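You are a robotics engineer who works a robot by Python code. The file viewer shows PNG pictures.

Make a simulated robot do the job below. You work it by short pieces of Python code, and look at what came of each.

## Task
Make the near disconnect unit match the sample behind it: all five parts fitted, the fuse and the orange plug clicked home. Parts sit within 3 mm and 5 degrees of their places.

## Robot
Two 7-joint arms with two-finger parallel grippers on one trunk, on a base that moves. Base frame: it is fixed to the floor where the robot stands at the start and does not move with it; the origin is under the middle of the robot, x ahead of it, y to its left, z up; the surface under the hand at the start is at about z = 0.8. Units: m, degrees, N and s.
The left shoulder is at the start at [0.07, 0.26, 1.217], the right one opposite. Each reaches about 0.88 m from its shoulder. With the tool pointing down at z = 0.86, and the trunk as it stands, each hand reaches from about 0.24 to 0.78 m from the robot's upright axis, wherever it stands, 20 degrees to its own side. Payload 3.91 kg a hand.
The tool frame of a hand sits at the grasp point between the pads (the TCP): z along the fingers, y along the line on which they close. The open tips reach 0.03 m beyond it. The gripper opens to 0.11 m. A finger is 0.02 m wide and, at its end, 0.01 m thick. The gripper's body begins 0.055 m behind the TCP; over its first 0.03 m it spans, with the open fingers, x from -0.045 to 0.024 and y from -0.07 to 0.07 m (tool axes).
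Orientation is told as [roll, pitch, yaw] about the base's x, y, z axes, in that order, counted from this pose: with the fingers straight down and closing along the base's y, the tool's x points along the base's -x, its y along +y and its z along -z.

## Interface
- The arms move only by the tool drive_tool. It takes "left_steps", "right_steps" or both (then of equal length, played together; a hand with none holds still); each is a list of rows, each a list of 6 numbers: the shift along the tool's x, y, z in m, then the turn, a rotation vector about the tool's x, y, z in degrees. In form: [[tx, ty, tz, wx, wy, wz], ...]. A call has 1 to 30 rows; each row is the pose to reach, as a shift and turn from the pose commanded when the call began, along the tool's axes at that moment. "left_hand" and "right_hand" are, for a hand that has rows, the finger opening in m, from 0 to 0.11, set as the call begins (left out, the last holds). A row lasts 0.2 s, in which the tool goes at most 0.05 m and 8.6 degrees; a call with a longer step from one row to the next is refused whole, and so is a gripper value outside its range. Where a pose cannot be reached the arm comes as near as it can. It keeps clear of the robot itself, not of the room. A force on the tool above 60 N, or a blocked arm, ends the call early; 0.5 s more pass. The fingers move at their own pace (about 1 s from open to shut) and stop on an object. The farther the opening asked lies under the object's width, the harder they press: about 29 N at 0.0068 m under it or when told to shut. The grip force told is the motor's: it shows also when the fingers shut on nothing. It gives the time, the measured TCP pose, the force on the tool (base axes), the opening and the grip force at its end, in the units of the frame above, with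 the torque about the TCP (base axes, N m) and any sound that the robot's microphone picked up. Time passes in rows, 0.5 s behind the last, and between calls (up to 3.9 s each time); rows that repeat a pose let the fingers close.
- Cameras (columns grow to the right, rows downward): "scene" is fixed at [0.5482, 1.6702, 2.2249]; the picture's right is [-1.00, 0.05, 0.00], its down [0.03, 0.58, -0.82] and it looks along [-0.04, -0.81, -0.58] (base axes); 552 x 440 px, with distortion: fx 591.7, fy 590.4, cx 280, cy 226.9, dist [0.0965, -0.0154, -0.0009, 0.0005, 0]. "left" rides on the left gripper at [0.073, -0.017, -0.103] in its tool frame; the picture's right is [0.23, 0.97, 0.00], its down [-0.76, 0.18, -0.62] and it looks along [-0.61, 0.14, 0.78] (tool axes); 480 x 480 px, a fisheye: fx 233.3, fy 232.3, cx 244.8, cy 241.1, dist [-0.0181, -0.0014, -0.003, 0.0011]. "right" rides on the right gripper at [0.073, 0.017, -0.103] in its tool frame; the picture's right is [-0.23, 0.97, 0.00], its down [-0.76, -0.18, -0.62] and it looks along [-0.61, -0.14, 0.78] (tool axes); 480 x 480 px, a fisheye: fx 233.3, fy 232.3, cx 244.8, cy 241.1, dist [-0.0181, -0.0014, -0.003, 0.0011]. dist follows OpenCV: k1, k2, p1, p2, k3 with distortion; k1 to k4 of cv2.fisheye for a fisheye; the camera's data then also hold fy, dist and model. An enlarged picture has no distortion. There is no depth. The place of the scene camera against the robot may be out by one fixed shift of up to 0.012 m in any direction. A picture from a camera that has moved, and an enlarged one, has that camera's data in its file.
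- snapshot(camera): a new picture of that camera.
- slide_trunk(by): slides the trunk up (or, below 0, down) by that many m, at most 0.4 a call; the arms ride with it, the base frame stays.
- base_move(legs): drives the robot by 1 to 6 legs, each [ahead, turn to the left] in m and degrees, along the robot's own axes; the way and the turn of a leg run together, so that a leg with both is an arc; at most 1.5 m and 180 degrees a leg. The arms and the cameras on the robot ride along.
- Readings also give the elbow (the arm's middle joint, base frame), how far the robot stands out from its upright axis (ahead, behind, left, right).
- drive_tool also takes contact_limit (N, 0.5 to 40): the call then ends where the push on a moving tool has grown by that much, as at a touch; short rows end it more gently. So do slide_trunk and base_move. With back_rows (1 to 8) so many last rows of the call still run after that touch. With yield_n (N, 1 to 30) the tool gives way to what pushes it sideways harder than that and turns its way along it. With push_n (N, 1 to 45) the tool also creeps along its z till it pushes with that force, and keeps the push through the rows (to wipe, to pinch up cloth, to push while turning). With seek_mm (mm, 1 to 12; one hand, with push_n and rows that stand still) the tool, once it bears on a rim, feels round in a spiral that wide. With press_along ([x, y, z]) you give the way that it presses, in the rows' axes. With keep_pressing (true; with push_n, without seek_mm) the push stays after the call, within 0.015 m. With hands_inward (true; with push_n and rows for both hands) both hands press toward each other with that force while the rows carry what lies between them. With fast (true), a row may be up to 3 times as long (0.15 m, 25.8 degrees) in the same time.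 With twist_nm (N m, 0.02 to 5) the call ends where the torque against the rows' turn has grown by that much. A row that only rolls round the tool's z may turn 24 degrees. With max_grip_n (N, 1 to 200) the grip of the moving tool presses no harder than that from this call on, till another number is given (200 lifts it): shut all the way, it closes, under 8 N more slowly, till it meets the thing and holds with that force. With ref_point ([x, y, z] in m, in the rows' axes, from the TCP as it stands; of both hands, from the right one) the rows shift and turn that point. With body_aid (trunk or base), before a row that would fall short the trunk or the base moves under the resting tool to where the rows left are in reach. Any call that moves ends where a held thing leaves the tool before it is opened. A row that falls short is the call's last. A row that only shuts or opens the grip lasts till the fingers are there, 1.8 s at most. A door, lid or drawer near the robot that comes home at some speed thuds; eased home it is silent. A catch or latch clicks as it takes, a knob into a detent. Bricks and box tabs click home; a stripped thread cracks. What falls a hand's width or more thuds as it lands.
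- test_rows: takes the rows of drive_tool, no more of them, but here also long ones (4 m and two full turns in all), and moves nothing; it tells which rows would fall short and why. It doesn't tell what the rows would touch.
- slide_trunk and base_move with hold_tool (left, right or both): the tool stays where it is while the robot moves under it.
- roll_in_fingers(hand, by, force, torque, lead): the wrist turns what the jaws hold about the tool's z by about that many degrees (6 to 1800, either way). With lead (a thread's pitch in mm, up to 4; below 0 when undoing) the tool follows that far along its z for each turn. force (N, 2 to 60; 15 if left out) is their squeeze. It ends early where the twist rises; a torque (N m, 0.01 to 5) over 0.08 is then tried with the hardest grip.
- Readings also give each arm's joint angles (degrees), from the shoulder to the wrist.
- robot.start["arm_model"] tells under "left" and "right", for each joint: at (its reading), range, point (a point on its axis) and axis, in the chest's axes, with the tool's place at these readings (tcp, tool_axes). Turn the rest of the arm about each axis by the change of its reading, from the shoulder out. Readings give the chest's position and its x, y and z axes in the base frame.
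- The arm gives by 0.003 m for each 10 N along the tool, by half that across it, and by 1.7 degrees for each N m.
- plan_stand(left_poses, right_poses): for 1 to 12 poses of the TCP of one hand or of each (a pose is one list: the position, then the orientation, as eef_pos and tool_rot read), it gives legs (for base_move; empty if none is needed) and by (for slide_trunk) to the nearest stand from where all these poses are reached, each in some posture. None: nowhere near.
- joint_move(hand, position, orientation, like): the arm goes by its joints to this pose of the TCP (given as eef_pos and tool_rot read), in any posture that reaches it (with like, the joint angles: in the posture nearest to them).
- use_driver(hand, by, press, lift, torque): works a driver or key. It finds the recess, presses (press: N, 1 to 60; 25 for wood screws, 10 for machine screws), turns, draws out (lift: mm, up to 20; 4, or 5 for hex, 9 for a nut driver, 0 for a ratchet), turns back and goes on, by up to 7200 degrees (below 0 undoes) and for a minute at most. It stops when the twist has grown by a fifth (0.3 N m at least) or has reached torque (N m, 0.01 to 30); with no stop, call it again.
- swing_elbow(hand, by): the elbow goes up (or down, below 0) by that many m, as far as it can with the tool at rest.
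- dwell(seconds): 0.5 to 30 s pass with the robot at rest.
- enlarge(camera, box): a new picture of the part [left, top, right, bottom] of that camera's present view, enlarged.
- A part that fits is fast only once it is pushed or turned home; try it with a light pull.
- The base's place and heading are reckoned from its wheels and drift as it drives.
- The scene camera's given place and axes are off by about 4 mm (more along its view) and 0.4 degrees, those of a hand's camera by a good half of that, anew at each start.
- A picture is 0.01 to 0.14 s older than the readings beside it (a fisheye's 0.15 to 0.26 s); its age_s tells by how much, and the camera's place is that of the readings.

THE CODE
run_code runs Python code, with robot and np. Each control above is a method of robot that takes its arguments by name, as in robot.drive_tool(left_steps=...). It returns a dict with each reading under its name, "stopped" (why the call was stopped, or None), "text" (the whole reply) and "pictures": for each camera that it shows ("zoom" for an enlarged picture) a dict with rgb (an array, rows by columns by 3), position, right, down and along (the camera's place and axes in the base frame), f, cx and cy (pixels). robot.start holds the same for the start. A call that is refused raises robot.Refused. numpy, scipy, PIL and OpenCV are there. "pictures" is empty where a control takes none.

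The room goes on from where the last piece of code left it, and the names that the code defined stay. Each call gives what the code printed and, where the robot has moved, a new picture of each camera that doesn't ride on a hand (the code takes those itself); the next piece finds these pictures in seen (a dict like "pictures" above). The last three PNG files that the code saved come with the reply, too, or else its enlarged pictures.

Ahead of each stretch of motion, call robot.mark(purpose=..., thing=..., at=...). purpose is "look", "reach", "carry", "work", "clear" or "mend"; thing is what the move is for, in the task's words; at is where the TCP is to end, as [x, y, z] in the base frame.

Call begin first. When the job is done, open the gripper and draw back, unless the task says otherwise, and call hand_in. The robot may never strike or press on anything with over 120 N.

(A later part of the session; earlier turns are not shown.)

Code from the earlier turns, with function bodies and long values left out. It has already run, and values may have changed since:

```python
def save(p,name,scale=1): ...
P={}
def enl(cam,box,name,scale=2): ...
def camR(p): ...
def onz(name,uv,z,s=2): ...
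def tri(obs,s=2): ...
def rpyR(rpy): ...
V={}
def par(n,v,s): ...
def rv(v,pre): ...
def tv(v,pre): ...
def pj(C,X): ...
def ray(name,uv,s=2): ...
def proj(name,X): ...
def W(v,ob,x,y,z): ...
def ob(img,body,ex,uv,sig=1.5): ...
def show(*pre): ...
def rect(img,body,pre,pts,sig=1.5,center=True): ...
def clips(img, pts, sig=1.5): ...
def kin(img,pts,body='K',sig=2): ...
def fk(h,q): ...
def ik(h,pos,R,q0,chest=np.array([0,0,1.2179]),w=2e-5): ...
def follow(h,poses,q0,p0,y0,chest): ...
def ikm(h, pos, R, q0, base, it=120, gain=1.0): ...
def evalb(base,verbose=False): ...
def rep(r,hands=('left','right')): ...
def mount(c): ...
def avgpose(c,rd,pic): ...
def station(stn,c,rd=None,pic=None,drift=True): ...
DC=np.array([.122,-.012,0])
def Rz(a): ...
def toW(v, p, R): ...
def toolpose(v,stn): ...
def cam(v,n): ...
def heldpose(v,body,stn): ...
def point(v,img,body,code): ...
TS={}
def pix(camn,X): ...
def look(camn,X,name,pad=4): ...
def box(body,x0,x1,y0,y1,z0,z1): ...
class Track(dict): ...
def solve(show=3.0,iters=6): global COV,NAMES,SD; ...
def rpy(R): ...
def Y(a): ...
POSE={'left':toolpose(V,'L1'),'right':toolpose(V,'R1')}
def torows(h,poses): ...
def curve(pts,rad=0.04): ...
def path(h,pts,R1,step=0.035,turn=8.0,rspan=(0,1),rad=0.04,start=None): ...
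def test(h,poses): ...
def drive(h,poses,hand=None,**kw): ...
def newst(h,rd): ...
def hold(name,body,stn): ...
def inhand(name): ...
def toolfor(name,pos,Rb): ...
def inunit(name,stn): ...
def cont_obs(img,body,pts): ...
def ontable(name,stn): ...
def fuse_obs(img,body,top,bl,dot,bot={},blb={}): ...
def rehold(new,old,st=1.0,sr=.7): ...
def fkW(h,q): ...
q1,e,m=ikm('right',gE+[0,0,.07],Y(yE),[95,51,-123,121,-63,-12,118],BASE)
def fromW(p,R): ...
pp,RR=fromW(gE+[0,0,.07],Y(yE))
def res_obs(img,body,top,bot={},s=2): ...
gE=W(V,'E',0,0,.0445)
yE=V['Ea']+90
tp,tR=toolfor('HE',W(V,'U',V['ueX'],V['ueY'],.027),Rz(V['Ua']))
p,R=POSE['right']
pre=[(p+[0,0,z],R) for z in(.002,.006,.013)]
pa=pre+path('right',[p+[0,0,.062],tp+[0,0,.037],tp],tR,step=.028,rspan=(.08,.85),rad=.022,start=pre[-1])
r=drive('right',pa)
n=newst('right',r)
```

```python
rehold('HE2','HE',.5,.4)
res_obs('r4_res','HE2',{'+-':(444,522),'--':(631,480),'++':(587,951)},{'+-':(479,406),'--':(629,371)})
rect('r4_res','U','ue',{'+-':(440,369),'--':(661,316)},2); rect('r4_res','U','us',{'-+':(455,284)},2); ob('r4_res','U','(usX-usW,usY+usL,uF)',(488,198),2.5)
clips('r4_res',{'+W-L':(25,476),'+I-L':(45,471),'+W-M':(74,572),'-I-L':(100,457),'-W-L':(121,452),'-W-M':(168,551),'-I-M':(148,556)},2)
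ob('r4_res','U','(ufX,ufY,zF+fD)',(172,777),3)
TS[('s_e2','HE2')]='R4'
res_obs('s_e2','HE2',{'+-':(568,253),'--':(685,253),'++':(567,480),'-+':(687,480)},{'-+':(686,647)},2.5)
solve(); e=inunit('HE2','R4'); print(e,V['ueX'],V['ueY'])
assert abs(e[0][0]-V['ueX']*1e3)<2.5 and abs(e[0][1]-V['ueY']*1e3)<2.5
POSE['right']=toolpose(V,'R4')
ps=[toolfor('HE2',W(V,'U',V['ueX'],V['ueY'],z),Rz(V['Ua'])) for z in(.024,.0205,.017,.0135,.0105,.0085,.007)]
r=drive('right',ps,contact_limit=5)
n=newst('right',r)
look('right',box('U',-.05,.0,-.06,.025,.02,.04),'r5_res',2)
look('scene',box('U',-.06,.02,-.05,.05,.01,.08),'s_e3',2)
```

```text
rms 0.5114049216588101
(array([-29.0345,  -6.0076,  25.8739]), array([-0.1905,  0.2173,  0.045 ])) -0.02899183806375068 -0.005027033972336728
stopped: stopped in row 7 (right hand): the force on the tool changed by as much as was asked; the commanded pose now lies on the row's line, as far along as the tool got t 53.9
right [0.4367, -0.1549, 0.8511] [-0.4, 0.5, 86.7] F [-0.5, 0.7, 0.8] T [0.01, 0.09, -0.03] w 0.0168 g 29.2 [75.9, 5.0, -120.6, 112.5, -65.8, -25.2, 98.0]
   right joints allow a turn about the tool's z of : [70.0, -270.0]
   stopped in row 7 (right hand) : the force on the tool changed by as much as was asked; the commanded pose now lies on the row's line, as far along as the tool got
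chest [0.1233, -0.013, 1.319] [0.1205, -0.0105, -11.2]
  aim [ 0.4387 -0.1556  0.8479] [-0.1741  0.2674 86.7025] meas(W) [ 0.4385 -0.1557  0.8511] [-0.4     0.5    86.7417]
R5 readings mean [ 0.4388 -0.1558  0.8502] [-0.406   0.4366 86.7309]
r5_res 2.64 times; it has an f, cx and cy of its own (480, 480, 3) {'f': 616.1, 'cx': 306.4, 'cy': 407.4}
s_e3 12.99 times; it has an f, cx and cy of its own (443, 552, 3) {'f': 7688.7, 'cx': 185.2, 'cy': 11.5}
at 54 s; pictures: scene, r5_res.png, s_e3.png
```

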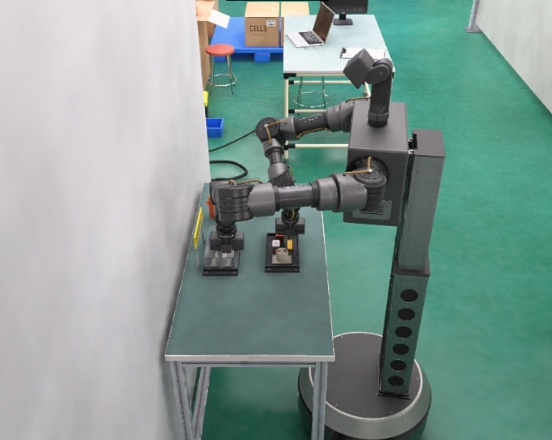

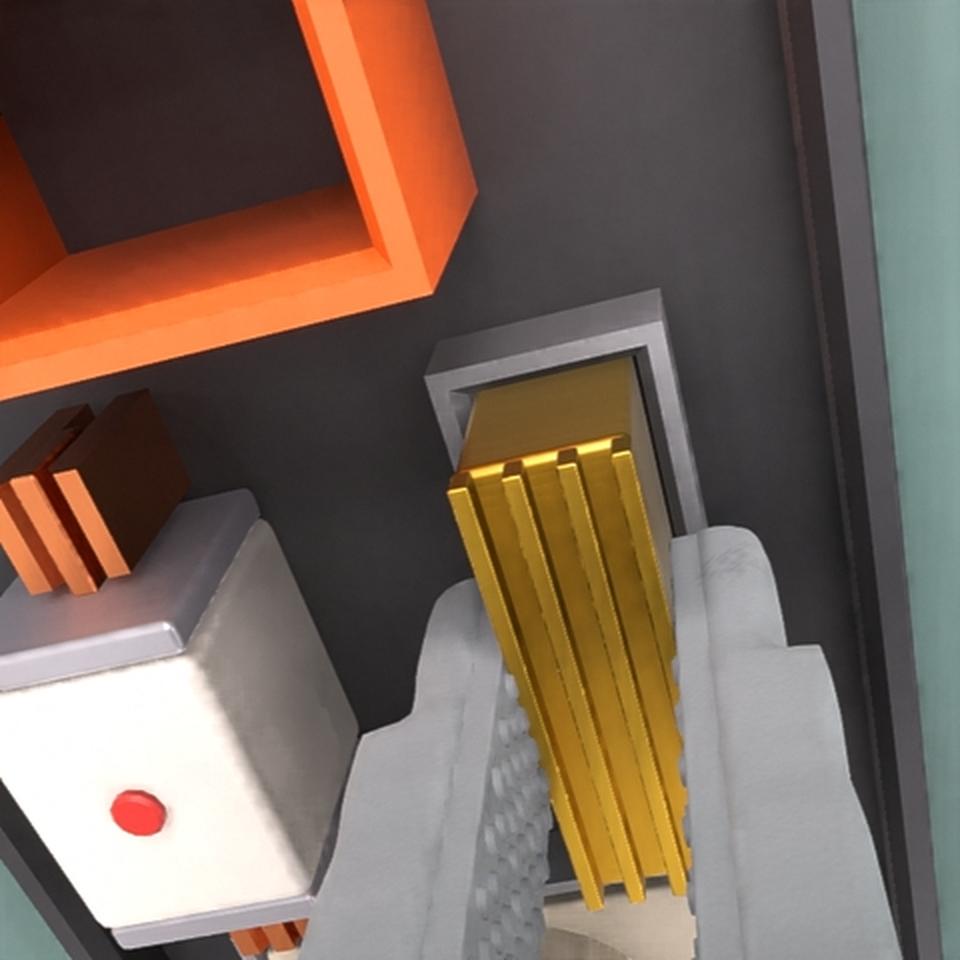

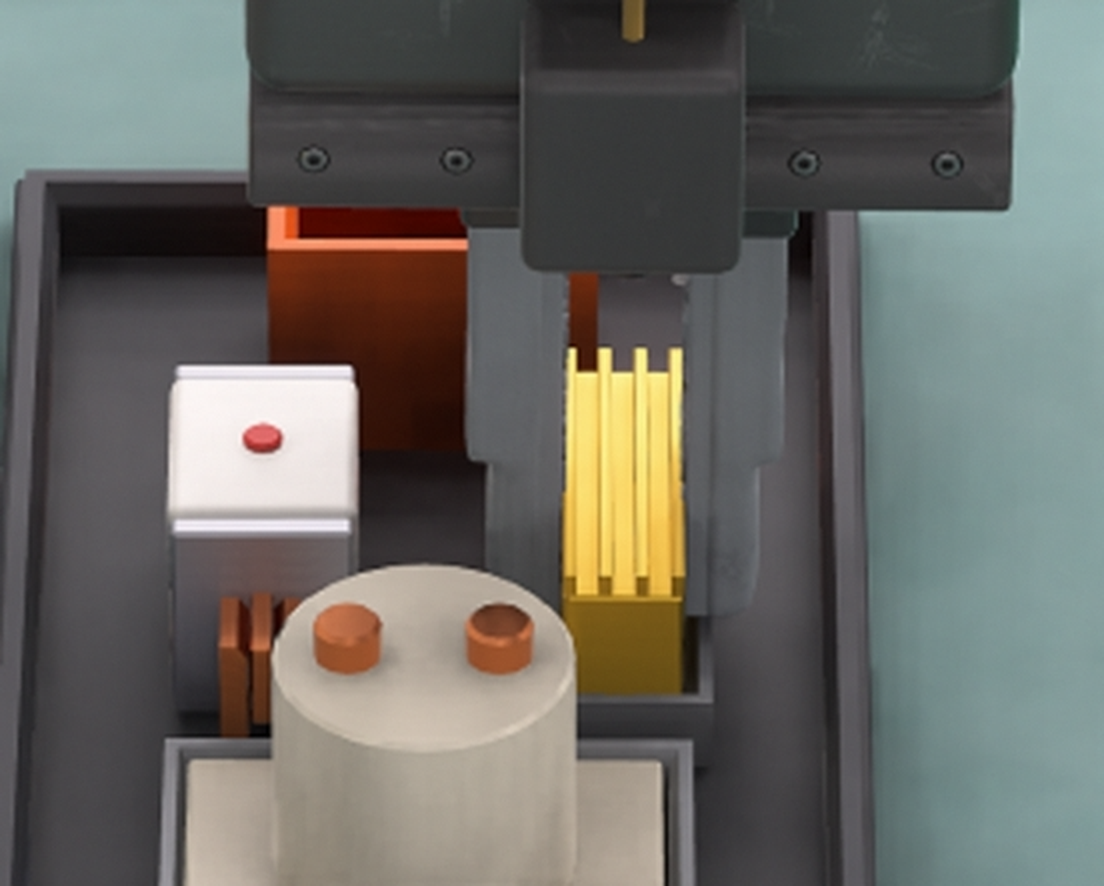

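```python
res_obs('r5_res','HE2',{'+-':(447,493),'--':(631,450),'++':(587,912)})
rect('r5_res','U','ue',{'+-':(425,377),'--':(665,318)},2); rect('r5_res','U','us',{'-+':(432,294)},2); ob('r5_res','U','(usX-usW,usY+usL,uF)',(478,190),2.5)
clips('r5_res',{'-I-L':(53,474),'-W-L':(77,469),'-W-M':(131,573),'-I-M':(109,578),'+W-M':(30,596)},2)
TS[('s_e3','HE2')]='R5'; res_obs('s_e3','HE2',{'+-':(566,349),'--':(683,349),'++':(564,577),'-+':(684,577)},{},2.5)
solve(); e=inunit('HE2','R5'); print(e); assert e[0][2]<9.5
POSE['right']=toolpose(V,'R5'); p,R=POSE['right']
robot.mark(purpose='clear',thing='yellow resistor',at=[float(x) for x in p+[0,0,.06]])
r=drive('right',[POSE['right']],hand=0.030)
gK=W(V,'K',0,.003,.0975); yK=V['Ka']+270
robot.mark(purpose='reach',thing='clear cover',at=[float(x) for x in gK])
pa=path('right',[p+[0,0,.095],gK+[0,0,.055],gK+[0,0,.033]],Y(yK),step=.035,rspan=(.15,.9),rad=.04)
r=drive('right',pa)
n=newst('right',r); save(P[n],n+'.png',2)
look('right',box('K',-.06,.06,-.03,.1,.015,.085),'r6_cover',2)
look('scene',box('U',-.065,.065,-.12,.12,.0,.06),'s_u3',2)
```

```text
rms 0.5128654540878583
(array([-28.5786,  -4.6429,   8.9137]), array([-0.2451, -0.2196,  0.0026]))
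stopped: None t 54.4
right [0.4371, -0.1549, 0.8509] [-0.4, 0.5, 86.7] F [-0.1, 0.0, -0.1] T [0.0, 0.01, -0.02] w 0.0299 g 0.1 [75.9, 5.0, -120.6, 112.4, -65.8, -25.1, 98.0]
   left_mean force : [0.01, 0.06, -0.17]
   right_mean force : [0.1, 0.13, 0.34]
   right joints allow a turn about the tool's z of : [70.0, -270.0]
chest [0.1235, -0.013, 1.319] [0.1205, -0.0105, -11.2]
  aim [ 0.4389 -0.1552  0.8498] [-0.4095  0.4345 86.7227] meas(W) [ 0.4389 -0.1556  0.8509] [-0.4     0.5    86.7408]
stopped: None t 58.1
right [0.5901, -0.5218, 0.9273] [0.2, -0.3, 100.3] F [-0.3, 0.3, 0.3] T [-0.01, 0.01, -0.03] w 0.0299 g 0.0 [91.7, 41.6, -123.5, 79.5, -58.3, 7.2, 17.8]
   right joints allow a turn about the tool's z of : [160.0, -200.0]
chest [0.1243, -0.013, 1.3211] [0.1205, -0.0105, -11.2]
  aim [ 0.59   -0.5196  0.9289] [  0.       0.     100.1815] meas(W) [ 0.5922 -0.5224  0.9273] [  0.2     -0.3    100.3408]
R6 readings mean [ 0.5929 -0.5225  0.9276] [  0.2311  -0.3481 100.3205]
r6_cover 1.39 times; it has an f, cx and cy of its own (480, 480, 3) {'f': 324.7, 'cx': 292.2, 'cy': 465.2}
s_u3 8.19 times; it has an f, cx and cy of its own (443, 552, 3) {'f': 4848.7, 'cx': 263.6, 'cy': 56.5}
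at 58 s; pictures: scene, r6.png, r6_cover.png, s_u3.png
```

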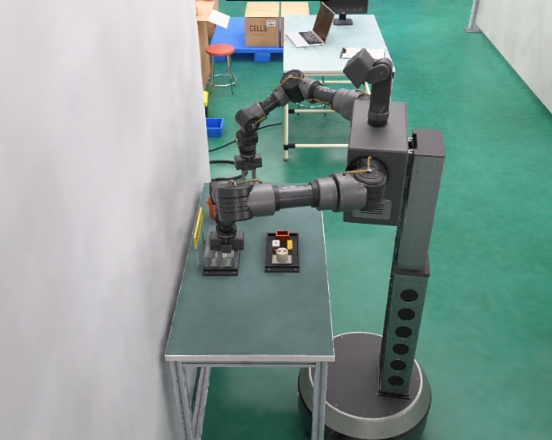

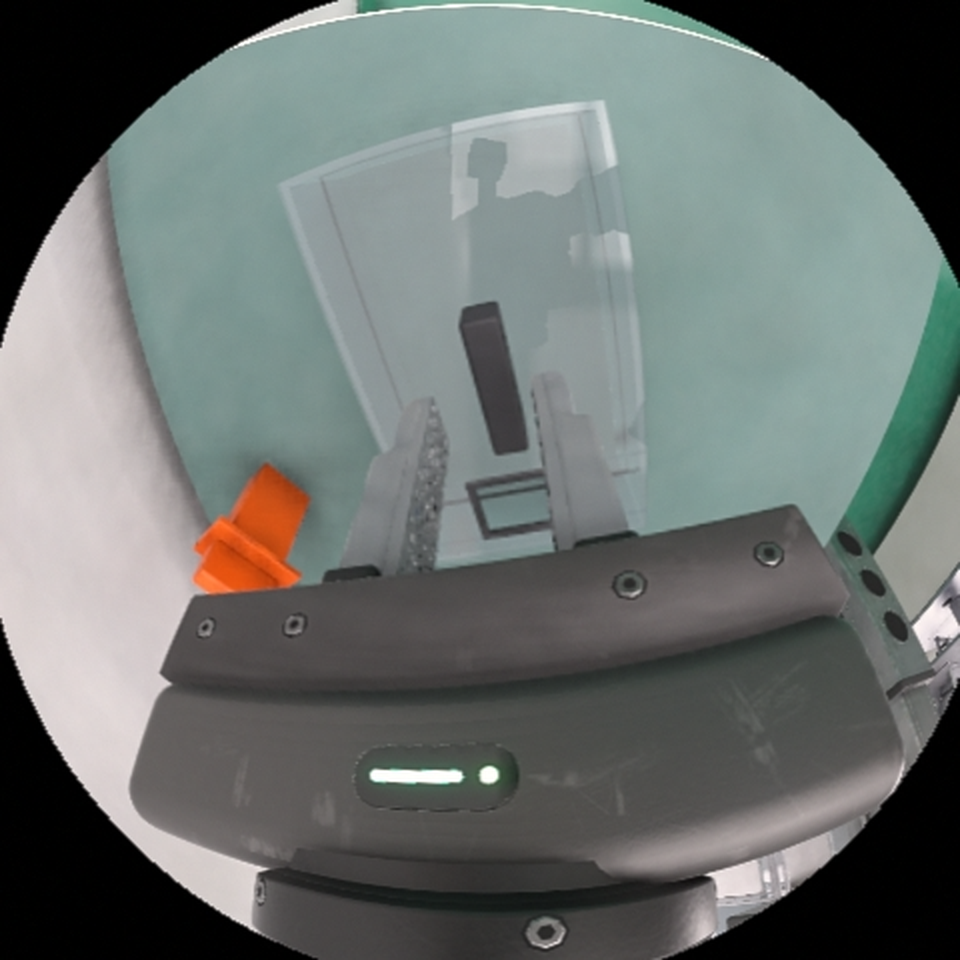

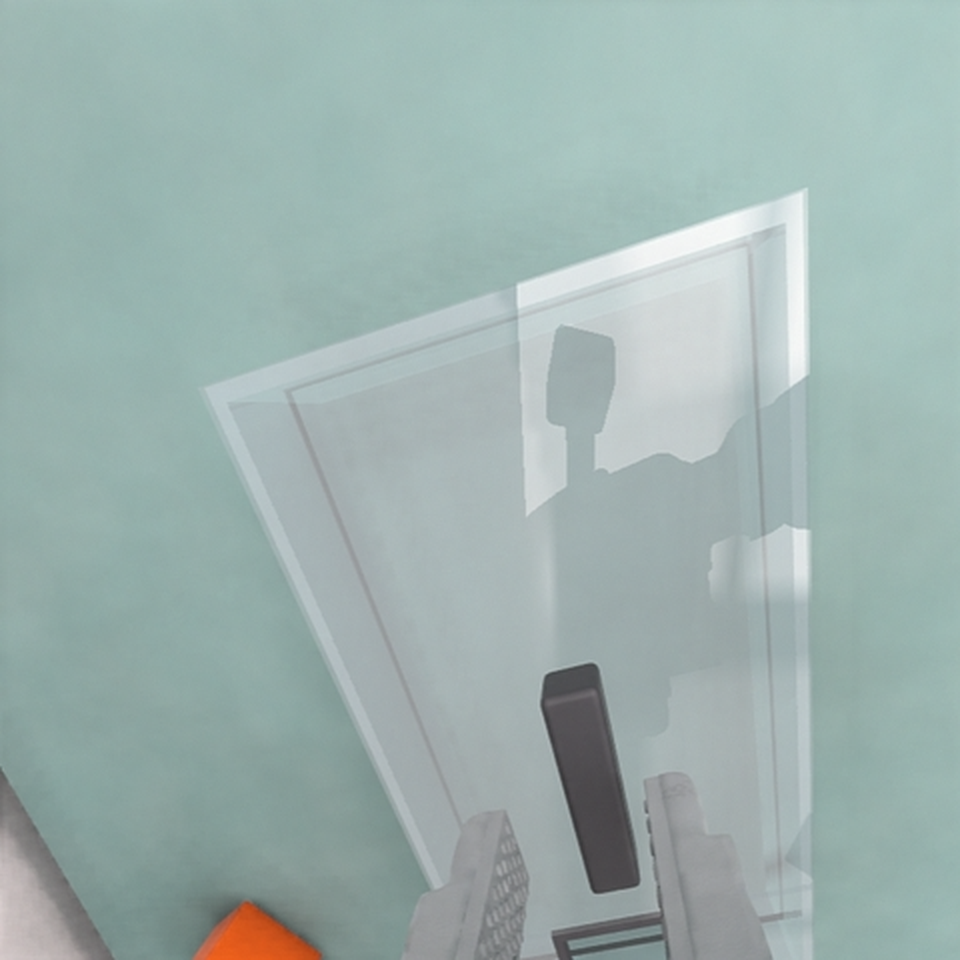

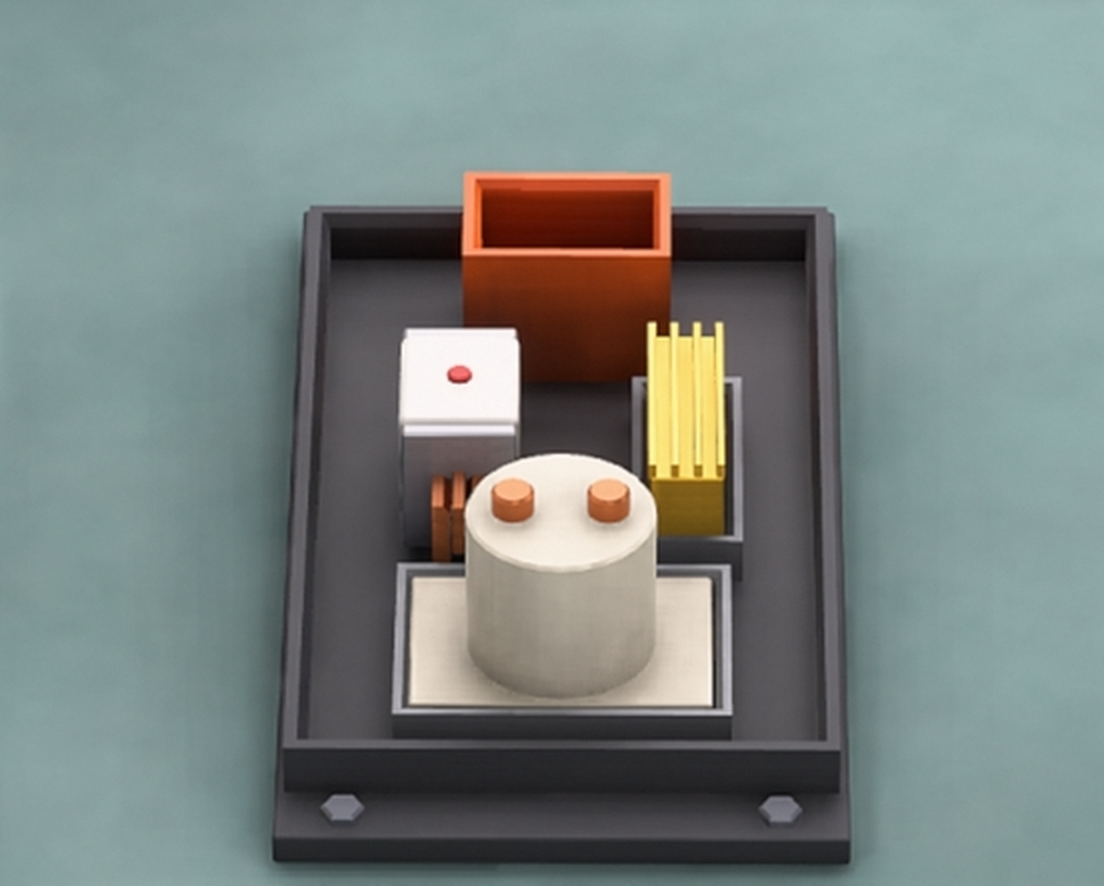

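```python
rect('r6_cover','K','kt',{'-+':(200,389),'++':(808,187)},2,False); rect('r6_cover','K','kg',{'-+':(286,394),'++':(750,243)},2.5,False)
rect('r6_cover','K','kw',{'-+':(552,932)},2); rect('r6_cover','K','kh',{'-+':(540,704),'++':(602,692),'--':(592,896),'+-':(640,888)},3)
solve(); show('K','kh','kt'); POSE['right']=toolpose(V,'R6'); print(POSE['right'][0],rpy(POSE['right'][1]))
print(proj('s_u3',[W(V,'U',V['ueX']+a*V['ebW'],V['ueY']+b_*V['ebL'],.008+V['ebH']) for a in(1,-1) for b_ in(-1,1)]))
gK=W(V,'K',0,.003,.0975); yK=V['Ka']+270
robot.mark(purpose='reach',thing='clear cover',at=[float(x) for x in gK])
r=drive('right',path('right',[gK+[0,0,.015],gK],Y(yK),step=.018))
r=drive('right',[POSE['right']]*2,hand=0.0)
n=newst('right',r)
look('right',box('K',-.06,.06,-.03,.1,.015,.065),'r7_cover',2)
look('right',box('K',-.03,.03,-.09,.035,.065,.085),'r7_handle',2)
```

```text
rms 0.5188268241349936
Kx=589.20±0.64 Ky=-516.44±0.55 Ka=-169.84±0.08
khX=0.06±0.26 khY=4.90±0.28 khW=6.64±0.20 khL=27.42±0.22 khH=84.73±0.44
ktW=58.18±0.17 ktL=100.09±0.18 ktH=64.50±0.39
[ 0.5933 -0.5229  0.9283] [  0.2235  -0.3428 100.3188]
[[650.4164 321.0279]
 [650.2424 463.0262]
 [724.9375 321.3296]
 [726.2521 463.3461]]
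stopped: None t 59.1
right [0.5851, -0.5167, 0.895] [-0.1, 0.3, 99.8] F [0.1, -0.8, 2.3] T [-0.01, 0.03, 0.0] w 0.0299 g 0.0 [87.7, 40.9, -123.2, 78.2, -55.5, 4.6, 18.4]
   right joints allow a turn about the tool's z of : [170.0, -200.0]
chest [0.1241, -0.013, 1.3211] [0.1205, -0.0105, -11.2]
  aim [ 0.5897 -0.5194  0.8959] [  0.       0.     100.1637] meas(W) [ 0.5872 -0.5173  0.895 ] [-0.1     0.3    99.8417]
stopped: None t 60.1
right [0.5848, -0.5164, 0.8951] [-0.1, 0.3, 99.8] F [-1.3, -0.5, 2.3] T [-0.02, 0.04, -0.02] w 0.0134 g 28.9 [87.6, 40.8, -123.2, 78.2, -55.6, 4.7, 18.3]
   left_mean force : [-0.03, 0.03, 0.11]
   right_mean force : [-0.45, -0.62, 3.02]
   right joints allow a turn about the tool's z of : [170.0, -200.0]
chest [0.1238, -0.0127, 1.3211] [0.1205, -0.0105, -11.2]
  aim [ 0.5897 -0.5194  0.8959] [  0.       0.     100.1637] meas(W) [ 0.5869 -0.517   0.8951] [-0.1     0.3    99.8417]
R7 readings mean [ 0.5873 -0.5176  0.8955] [-0.1182  0.2649 99.8905]
r7_cover 0.75 times; it has an f, cx and cy of its own (480, 480, 3) {'f': 174.2, 'cx': 373.4, 'cy': 373.4}
r7_handle 2.53 times; it has an f, cx and cy of its own (480, 480, 3) {'f': 590.2, 'cx': 264.6, 'cy': 274.2}
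at 60 s; pictures: scene, r7_cover.png, r7_handle.png
```

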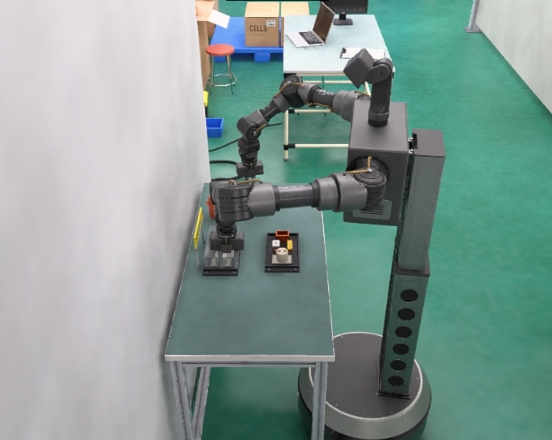

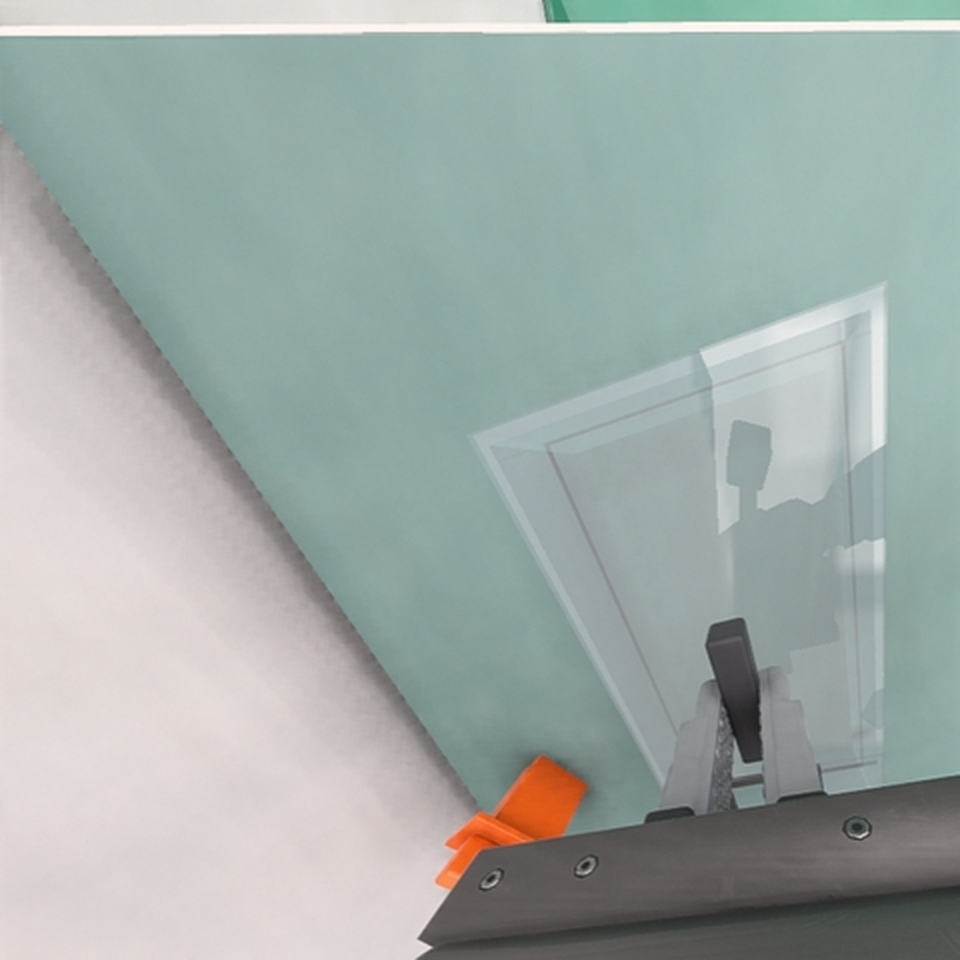

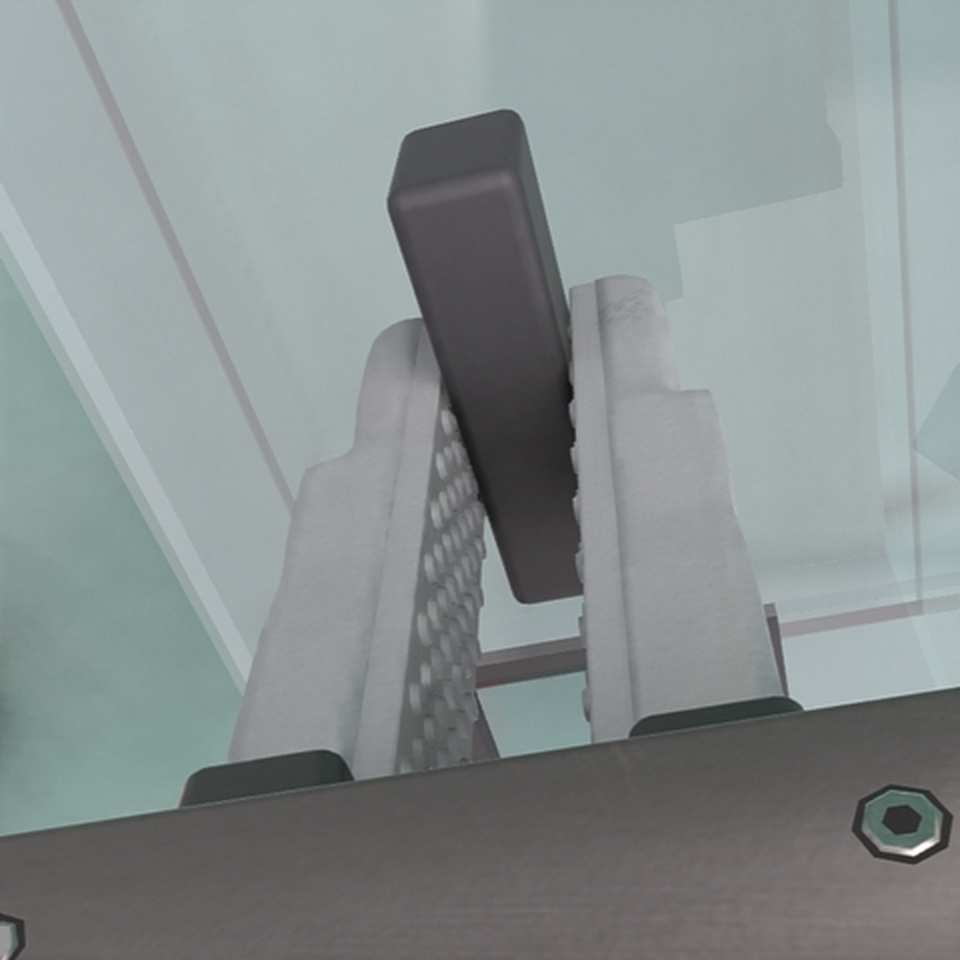

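```python
hold('HK','K','R7')
rect('r7_cover','HK','kt',{'-+':(469,437),'++':(886,282)},2,False); rect('r7_cover','HK','kg',{'-+':(546,447),'++':(844,341)},2,False)
rect('r7_handle','HK','kw',{'++':(776,615)},3); rect('r7_handle','HK','kh',{'-+':(386,202),'++':(519,169),'--':(517,605)},5)
ontable('HK','R7'); solve(); p,R=inhand('HK'); print(p,R)
tp,tR=toolfor('HK',W(V,'U',0,0,.030),Rz(V['Ua'])); print(tp,rpy(tR))
p,R=POSE['right']=toolpose(V,'R7')
pre=[(p+[0,0,z],R) for z in(.003,.009)]
pa=pre+path('right',[p+[0,0,.085],tp+[0,0,.055],tp+[0,0,.003]],tR,step=.024,turn=8.4,rspan=(.0,.84),rad=.014,start=pre[-1])+[(tp,tR)]
print(len(pa))
pk,Rk=inhand('HK')
for a,b_ in pa:
    print(np.round(Rz(-V['Ua'])@(a+b_@pk-W(V,'U',0,0,0))*1000),round(rpy(b_)[2]))
test('right',pa[1:]+[(tp-[0,0,.025],tR)])
```

```text
rms 0.5166113557566695
[-0.0018  0.0001  0.0973] [[ 0.0067  1.      0.0057]
 [ 1.     -0.0067 -0.0025]
 [-0.0025  0.0057 -1.    ]]
[ 0.4681 -0.1516  0.9257] [ -0.1443   0.3266 -93.7168]
28
[ 140. -356.    3.] 100
[ 140. -356.    9.] 100
[ 140. -356.   18.] 103
[ 140. -356.   35.] 110
[ 140. -356.   56.] 119
[ 139. -355.   77.] 127
[ 133. -339.   85.] 135
[ 125. -320.   85.] 143
[ 117. -300.   85.] 152
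[ 109. -281.   85.] 160
[ 102. -261.   85.] 168
[  94. -242.   85.] 176
[  86. -223.   85.] -175
[  79. -203.   85.] -167
[  71. -184.   85.] -159
[  64. -165.   85.] -150
[  56. -145.   85.] -142
[  49. -126.   85.] -134
[  41. -106.   85.] -126
[ 34. -87.  85.] -117
[ 26. -67.  85.] -109
[ 19. -48.  85.] -101
[ 11. -28.  85.] -94
[ 2. -6. 84.] -94
[ 0.  0. 63.] -94
[ 0.  0. 43.] -94
[ 0.  0. 33.] -94
[ 0.  0. 30.] -94
28 every row is in reach
at 60 s; pictures: scene
```

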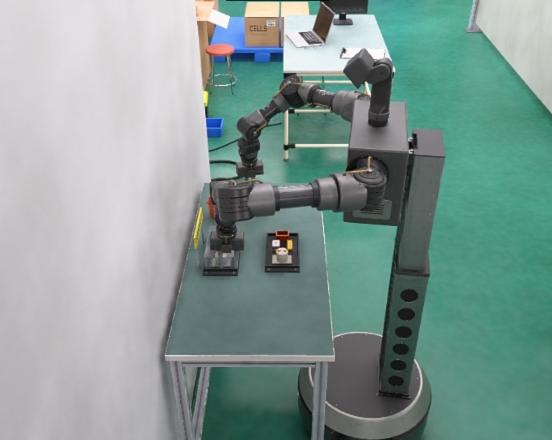

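```python
robot.mark(purpose='carry',thing='clear cover',at=[float(x) for x in tp-[0,0,.022]])
pa2=pa[:24]+[(tp+[0,0,z],tR) for z in(.047,.034,.021,.010,.003,0)]
r=drive('right',pa2)
n=newst('right',r); save(P[n],n+'.png',2)
look('right',box('U',-.064,.064,.02,.105,.02,.04),'r8_cover',2)
look('scene',box('U',-.065,.065,-.12,.12,.0,.09),'s_k2',1)
```

```text
stopped: None t 66.7
right [0.4653, -0.1512, 0.9241] [0.0, 0.5, -93.6] F [0.4, -0.4, -2.0] T [0.05, 0.01, 0.01] w 0.0134 g 28.7 [91.9, 2.4, -124.0, 118.1, -58.0, -13.6, -76.5]
   right joints allow a turn about the tool's z of : [250.0, -100.0]
chest [0.125, -0.0124, 1.3203] [0.1205, -0.0105, -11.2]
  aim [ 0.4681 -0.1516  0.9257] [ -0.1443   0.3266 -93.7168] meas(W) [ 0.4671 -0.1519  0.9241] [  0.      0.5   -93.558]
R8 readings mean [ 0.4674 -0.1515  0.9241] [ -0.0202   0.553  -93.5469]
r8_cover 1.69 times; it has an f, cx and cy of its own (480, 480, 3) {'f': 393.3, 'cx': 297.0, 'cy': 570.9}
s_k2 7.62 times; it has an f, cx and cy of its own (443, 552, 3) {'f': 4510.1, 'cx': 264.4, 'cy': 90.8}
at 67 s; pictures: scene, r8.png, r8_cover.png, s_k2.png
```

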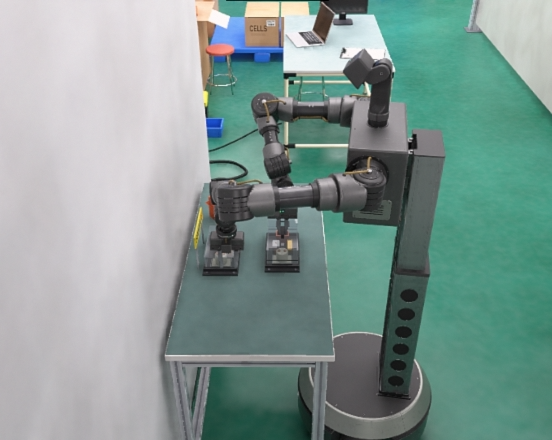

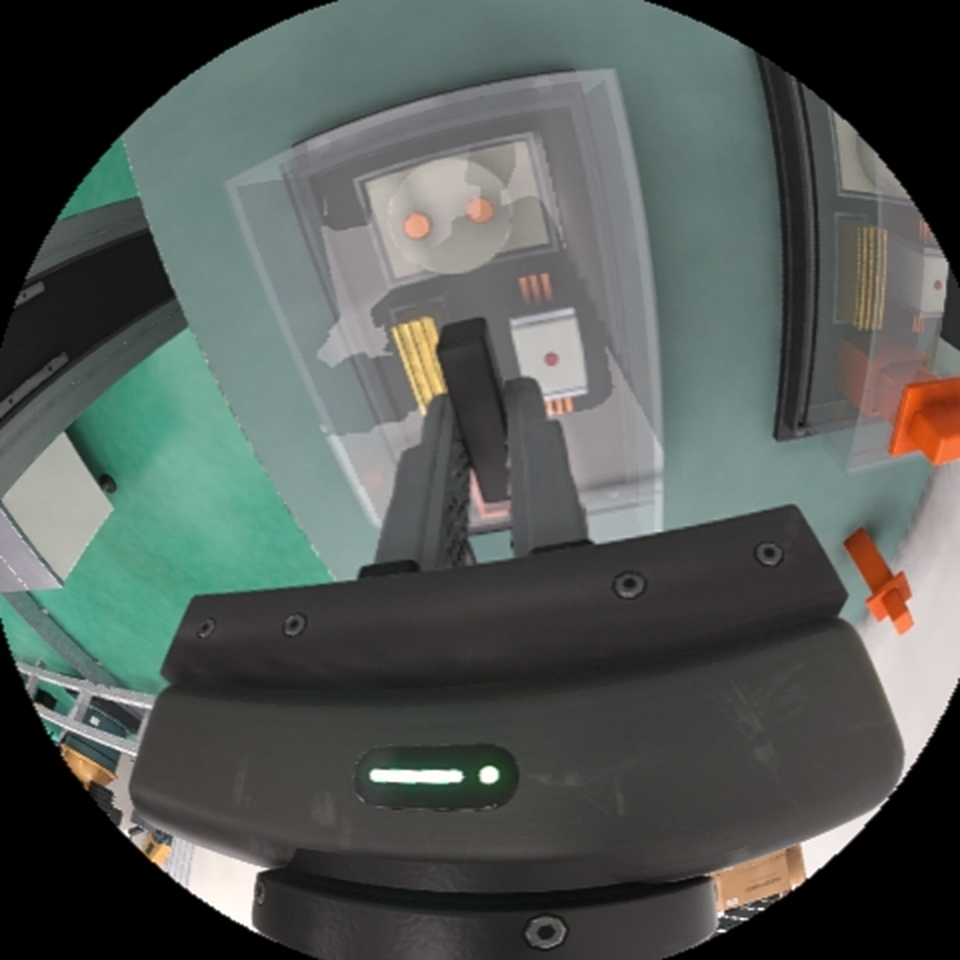

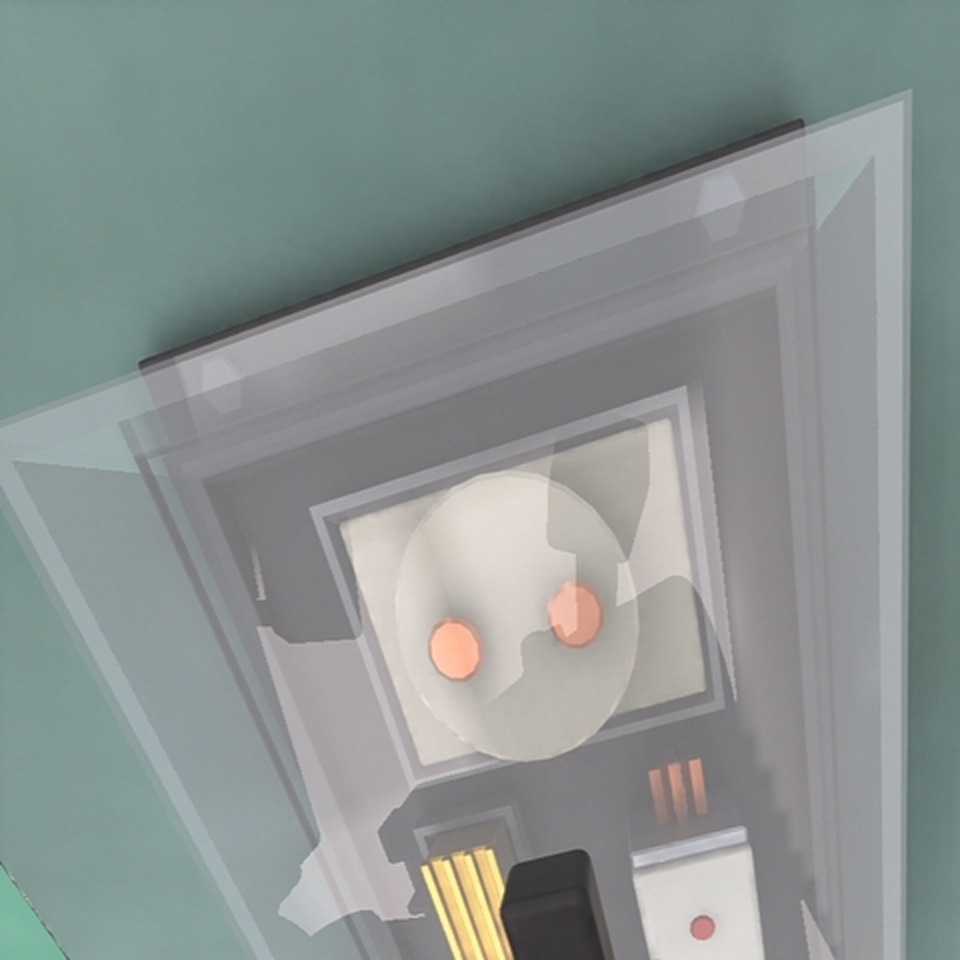

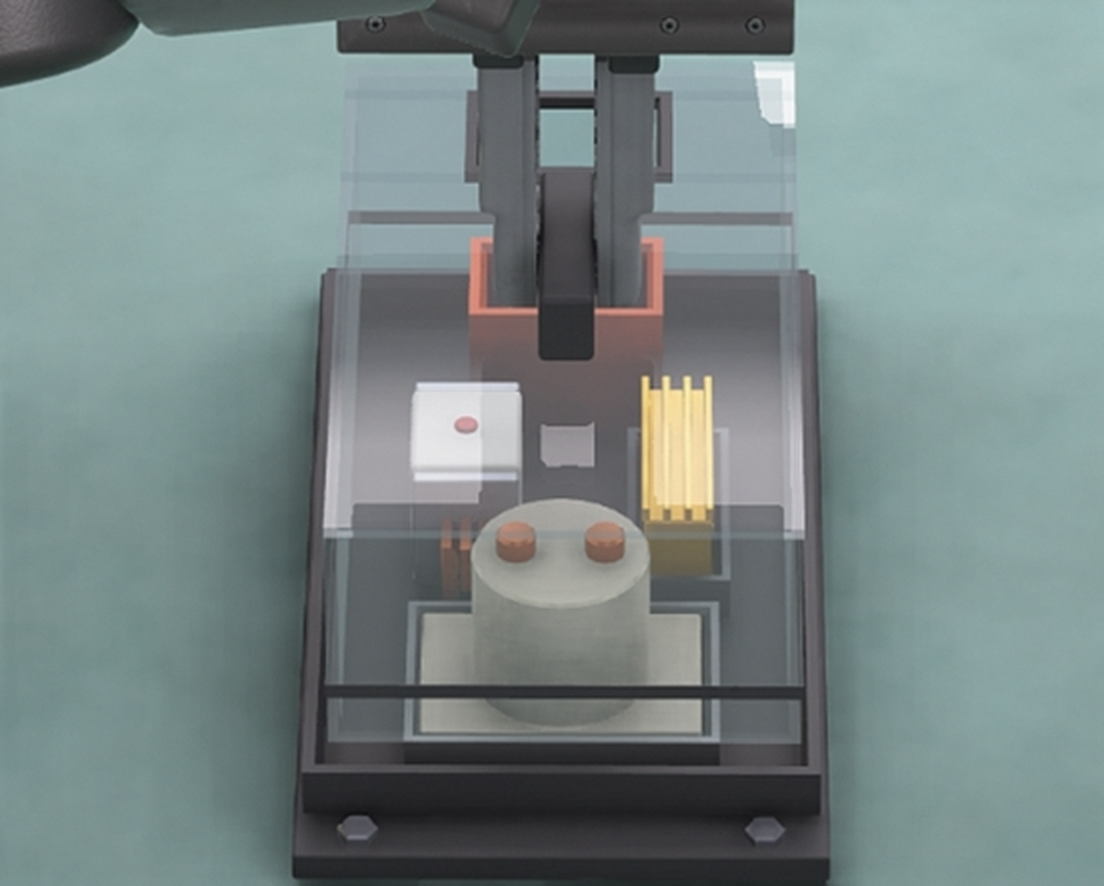

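```python
rehold('HK2','HK',.7,.7)
rect('r8_cover','HK2','kt',{'++':(913,88)},2.5,False)
rect('r8_cover','U','uc',{'-+':(309,509),'++':(686,386),'+-':(724,707),'--':(416,786)},2); rect('r8_cover','U','ue',{'-+':(414,830),'++':(511,805)},2)
rect('r8_cover','U','ub',{'-+':(221,385),'++':(721,205)},2.5,False); rect('r8_cover','U','up',{'-+':(138,362),'++':(804,117)},2.5,False)
clips('r8_cover',{'-W+L':(649,771),'+W+L':(702,759),'+W+M':(708,812)},2); ob('r8_cover','U','(ufX,ufY,zF+fD)',(702,929),2)
TS[('s_k2','HK2')]='R8'
rect('s_k2','HK2','kg',{'++':(325,691),'-+':(804,693),'+-':(348,217),'--':(794,219)},2,False)
rect('s_k2','HK2','kt',{'++':(323,534),'-+':(805,535),'+-':(346,60),'--':(795,61)},2.5,False)
rect('s_k2','HK2','kw',{'+-':(468,90),'--':(672,92),'-+':(672,177),'++':(465,176)},2.5)
ob('s_k2','HK2','(ktW,ktL,0)',(327,743),2.5);ob('s_k2','HK2','(-ktW,ktL,0)',(801,744),2.5)
rect('s_k2','U','um',{'++':(302,773),'-+':(821,775)},2,False); rect('s_k2','U','us',{'+-':(471,238),'--':(663,239)},2)
solve(); print(inunit('HK2','R8')); show('HK2'); print(toolpose(V,'R8')[0],rpy(toolpose(V,'R8')[1]),POSE['right'][0],rpy(POSE['right'][1]))
p,R=heldpose(V,'HK2','R8')
look('right',[p+R@np.array(q) for q in((-.06,.102,.065),(-.03,.102,.065),(-.06,.06,.065),(-.05,.1,0))],'r8_c1',3)
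look('right',[p+R@np.array(q) for q in((-.03,-.09,.065),(.06,-.09,.065),(-.01,.035,.065),(.06,.0,.065))],'r8_c2',3)
```

```text
rms 0.5274492826633185
(array([-0.6787,  2.9212, 28.3545]), array([ 0.0795,  0.1398, -0.1208]))
HK2_tx=0.46±0.28 HK2_rx=0.28±0.19 HK2_ty=-0.66±0.26 HK2_ry=-0.16±0.15 HK2_tz=-0.27±0.42 HK2_rz=0.28±0.11
[ 0.4679 -0.1495  0.9238] [ -0.0037   0.5688 -93.5589] [ 0.4681 -0.1516  0.9257] [ -0.1443   0.3266 -93.7168]
r8_c1 2.72 times; it has an f, cx and cy of its own (480, 480, 3) {'f': 633.7, 'cx': 671.8, 'cy': 757.0}
r8_c2 3.06 times; it has an f, cx and cy of its own (480, 480, 3) {'f': 713.2, 'cx': 140.9, 'cy': 287.4}
at 67 s; pictures: r8_c1.png, r8_c2.png
```

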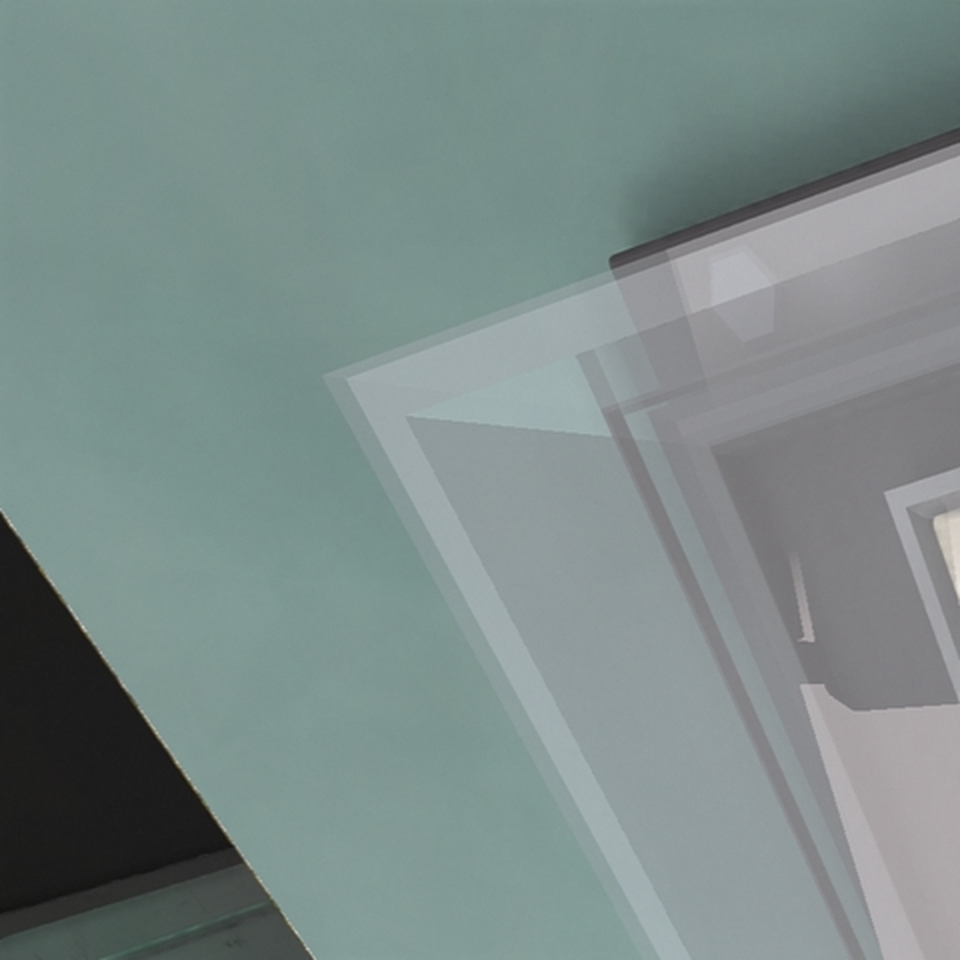

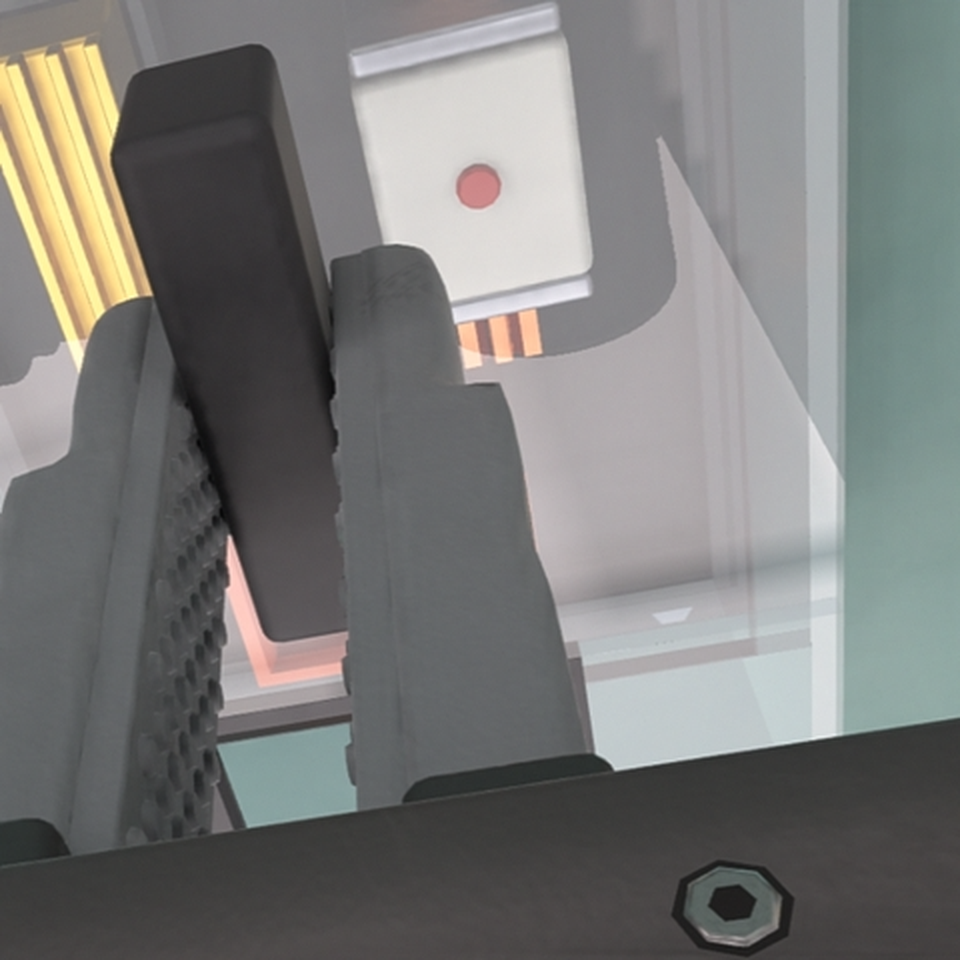

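```python
rect('r8_c1','HK2','kt',{'-+':(323,376)},3,False); rect('r8_c1','HK2','kg',{'-+':(604,410)},4,False); rect('r8_c1','U','uc',{'-+':(884,492)},2.5); rect('r8_c1','U','ub',{'-+':(743,293)},3,False)
rect('r8_c2','HK2','kw',{'++':(581,657)},3); rect('r8_c2','U','us',{'--':(258,688)},2.5); clips('r8_c2',{'+W-L':(542,353),'-W-L':(466,369)},2); ob('r8_c2','U','(ufX,ufY,zF+fD)',(479,190),2)
solve(); print(inunit('HK2','R8')); show('HK2','Rt','Rr','D'); print(toolpose(V,'R8')[0],rpy(toolpose(V,'R8')[1]),POSE['right'][0],rpy(POSE['right'][1]))
Q=Rz(-V['Ua']);O=W(V,'U',0,0,0)
for img,uv,z in(('l10_sock',(941,256),'umH'),('l6_sock',(449,888),'umH'),('l6_sock',(441,901),'umH'),('l4_cont',(580,806),'umH'),('l10_sock',(828,280),'uF'),('l6_sock',(509,848),'uF'),('l10_sock',(636,390),'usH'),('l10_sock',(205,252),'usH'),('l10_sock',(464,393),'uF'),('l10_sock',(371,619),'uF')): print(img,z,Q@(onz(img,uv,V['tz']+V[z])-O)*1000)
```

```text
rms 0.531781602426734
  out r8_cover U (ucX-ucW,ucY-ucL,ucH) [416. 786.] [-4.8281  4.0097]
(array([-0.5122,  2.8157, 28.2854]), array([ 0.1118,  0.0721, -0.066 ]))
HK2_tx=0.34±0.23 HK2_rx=0.21±0.17 HK2_ty=-0.56±0.21 HK2_ry=-0.13±0.13 HK2_tz=-0.31±0.38 HK2_rz=0.23±0.08
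Rtx=0.93±0.22 Rty=-1.59±0.28 Rtz=1.89±0.38
Rrx=-0.08±0.06 Rry=-0.20±0.06 Rrz=-0.04±0.05
Dx=1.66±0.52 Dy=-0.74±0.56 Da=0.04±0.05
[ 0.4679 -0.1494  0.9236] [ -0.0011   0.5646 -93.551 ] [ 0.4681 -0.1516  0.9257] [ -0.1443   0.3266 -93.7168]
l10_sock umH [ -60.3466 -102.5494   20.4366]
l6_sock umH [  60.4432 -102.5443   20.4366]
l6_sock umH [  63.6836 -104.8601   20.4366]
l4_cont umH [ 60.2369 103.2688  20.4366]
l10_sock uF [ -57.4005 -100.3154    7.6055]
l6_sock uF [  59.2021 -100.9942    7.6055]
l10_sock usH [-22.2225 -82.4846  45.5508]
l10_sock usH [ 22.3923 -82.5375  45.5508]
l10_sock uF [-20.6636 -80.9073   7.6055]
l10_sock uF [-20.9347 -55.3631   7.6055]
at 67 s; pictures: none, as the robot has not moved
```

```python
POSE['right']=toolpose(V,'R8')
ps=[toolfor('HK2',W(V,'U',-.0001,dy,z),Rz(V['Ua'])) for dy,z in((.001,.0268),(.0004,.024),(.0004,.021),(.0004,.018),(.0004,.015),(.0004,.012),(.0004,.0095),(.0004,.0075),(.0004,.0055))]
r=drive('right',ps,contact_limit=7)
n=newst('right',r)
look('right',box('U',-.07,.064,.02,.105,.02,.04),'r9_cover',2)
look('scene',box('U',-.065,.065,-.12,.12,.0,.09),'s_k3',1)
```

```text
stopped: None t 68.9
right [0.4654, -0.1534, 0.9042] [0.0, 0.4, -93.5] F [0.7, 0.2, 0.2] T [0.21, -0.08, 0.01] w 0.0134 g 28.9 [89.4, 2.4, -125.4, 115.7, -57.3, -15.2, -78.6]
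   right joints allow a turn about the tool's z of : [250.0, -100.0]
chest [0.1249, -0.0123, 1.3203] [0.1205, -0.0105, -11.2]
  aim [ 0.4681 -0.1517  0.9008] [  0.0713   0.453  -93.4843] meas(W) [ 0.4672 -0.1539  0.9042] [  0.       0.4    -93.4614]
R9 readings mean [ 0.4673 -0.1536  0.9038] [ -0.0208   0.3744 -93.5405]
r9_cover 1.36 times; it has an f, cx and cy of its own (480, 480, 3) {'f': 316.5, 'cx': 312.5, 'cy': 534.6}
s_k3 7.62 times; it has an f, cx and cy of its own (443, 552, 3) {'f': 4510.1, 'cx': 264.4, 'cy': 90.8}
at 69 s; pictures: scene, r9_cover.png, s_k3.png
```

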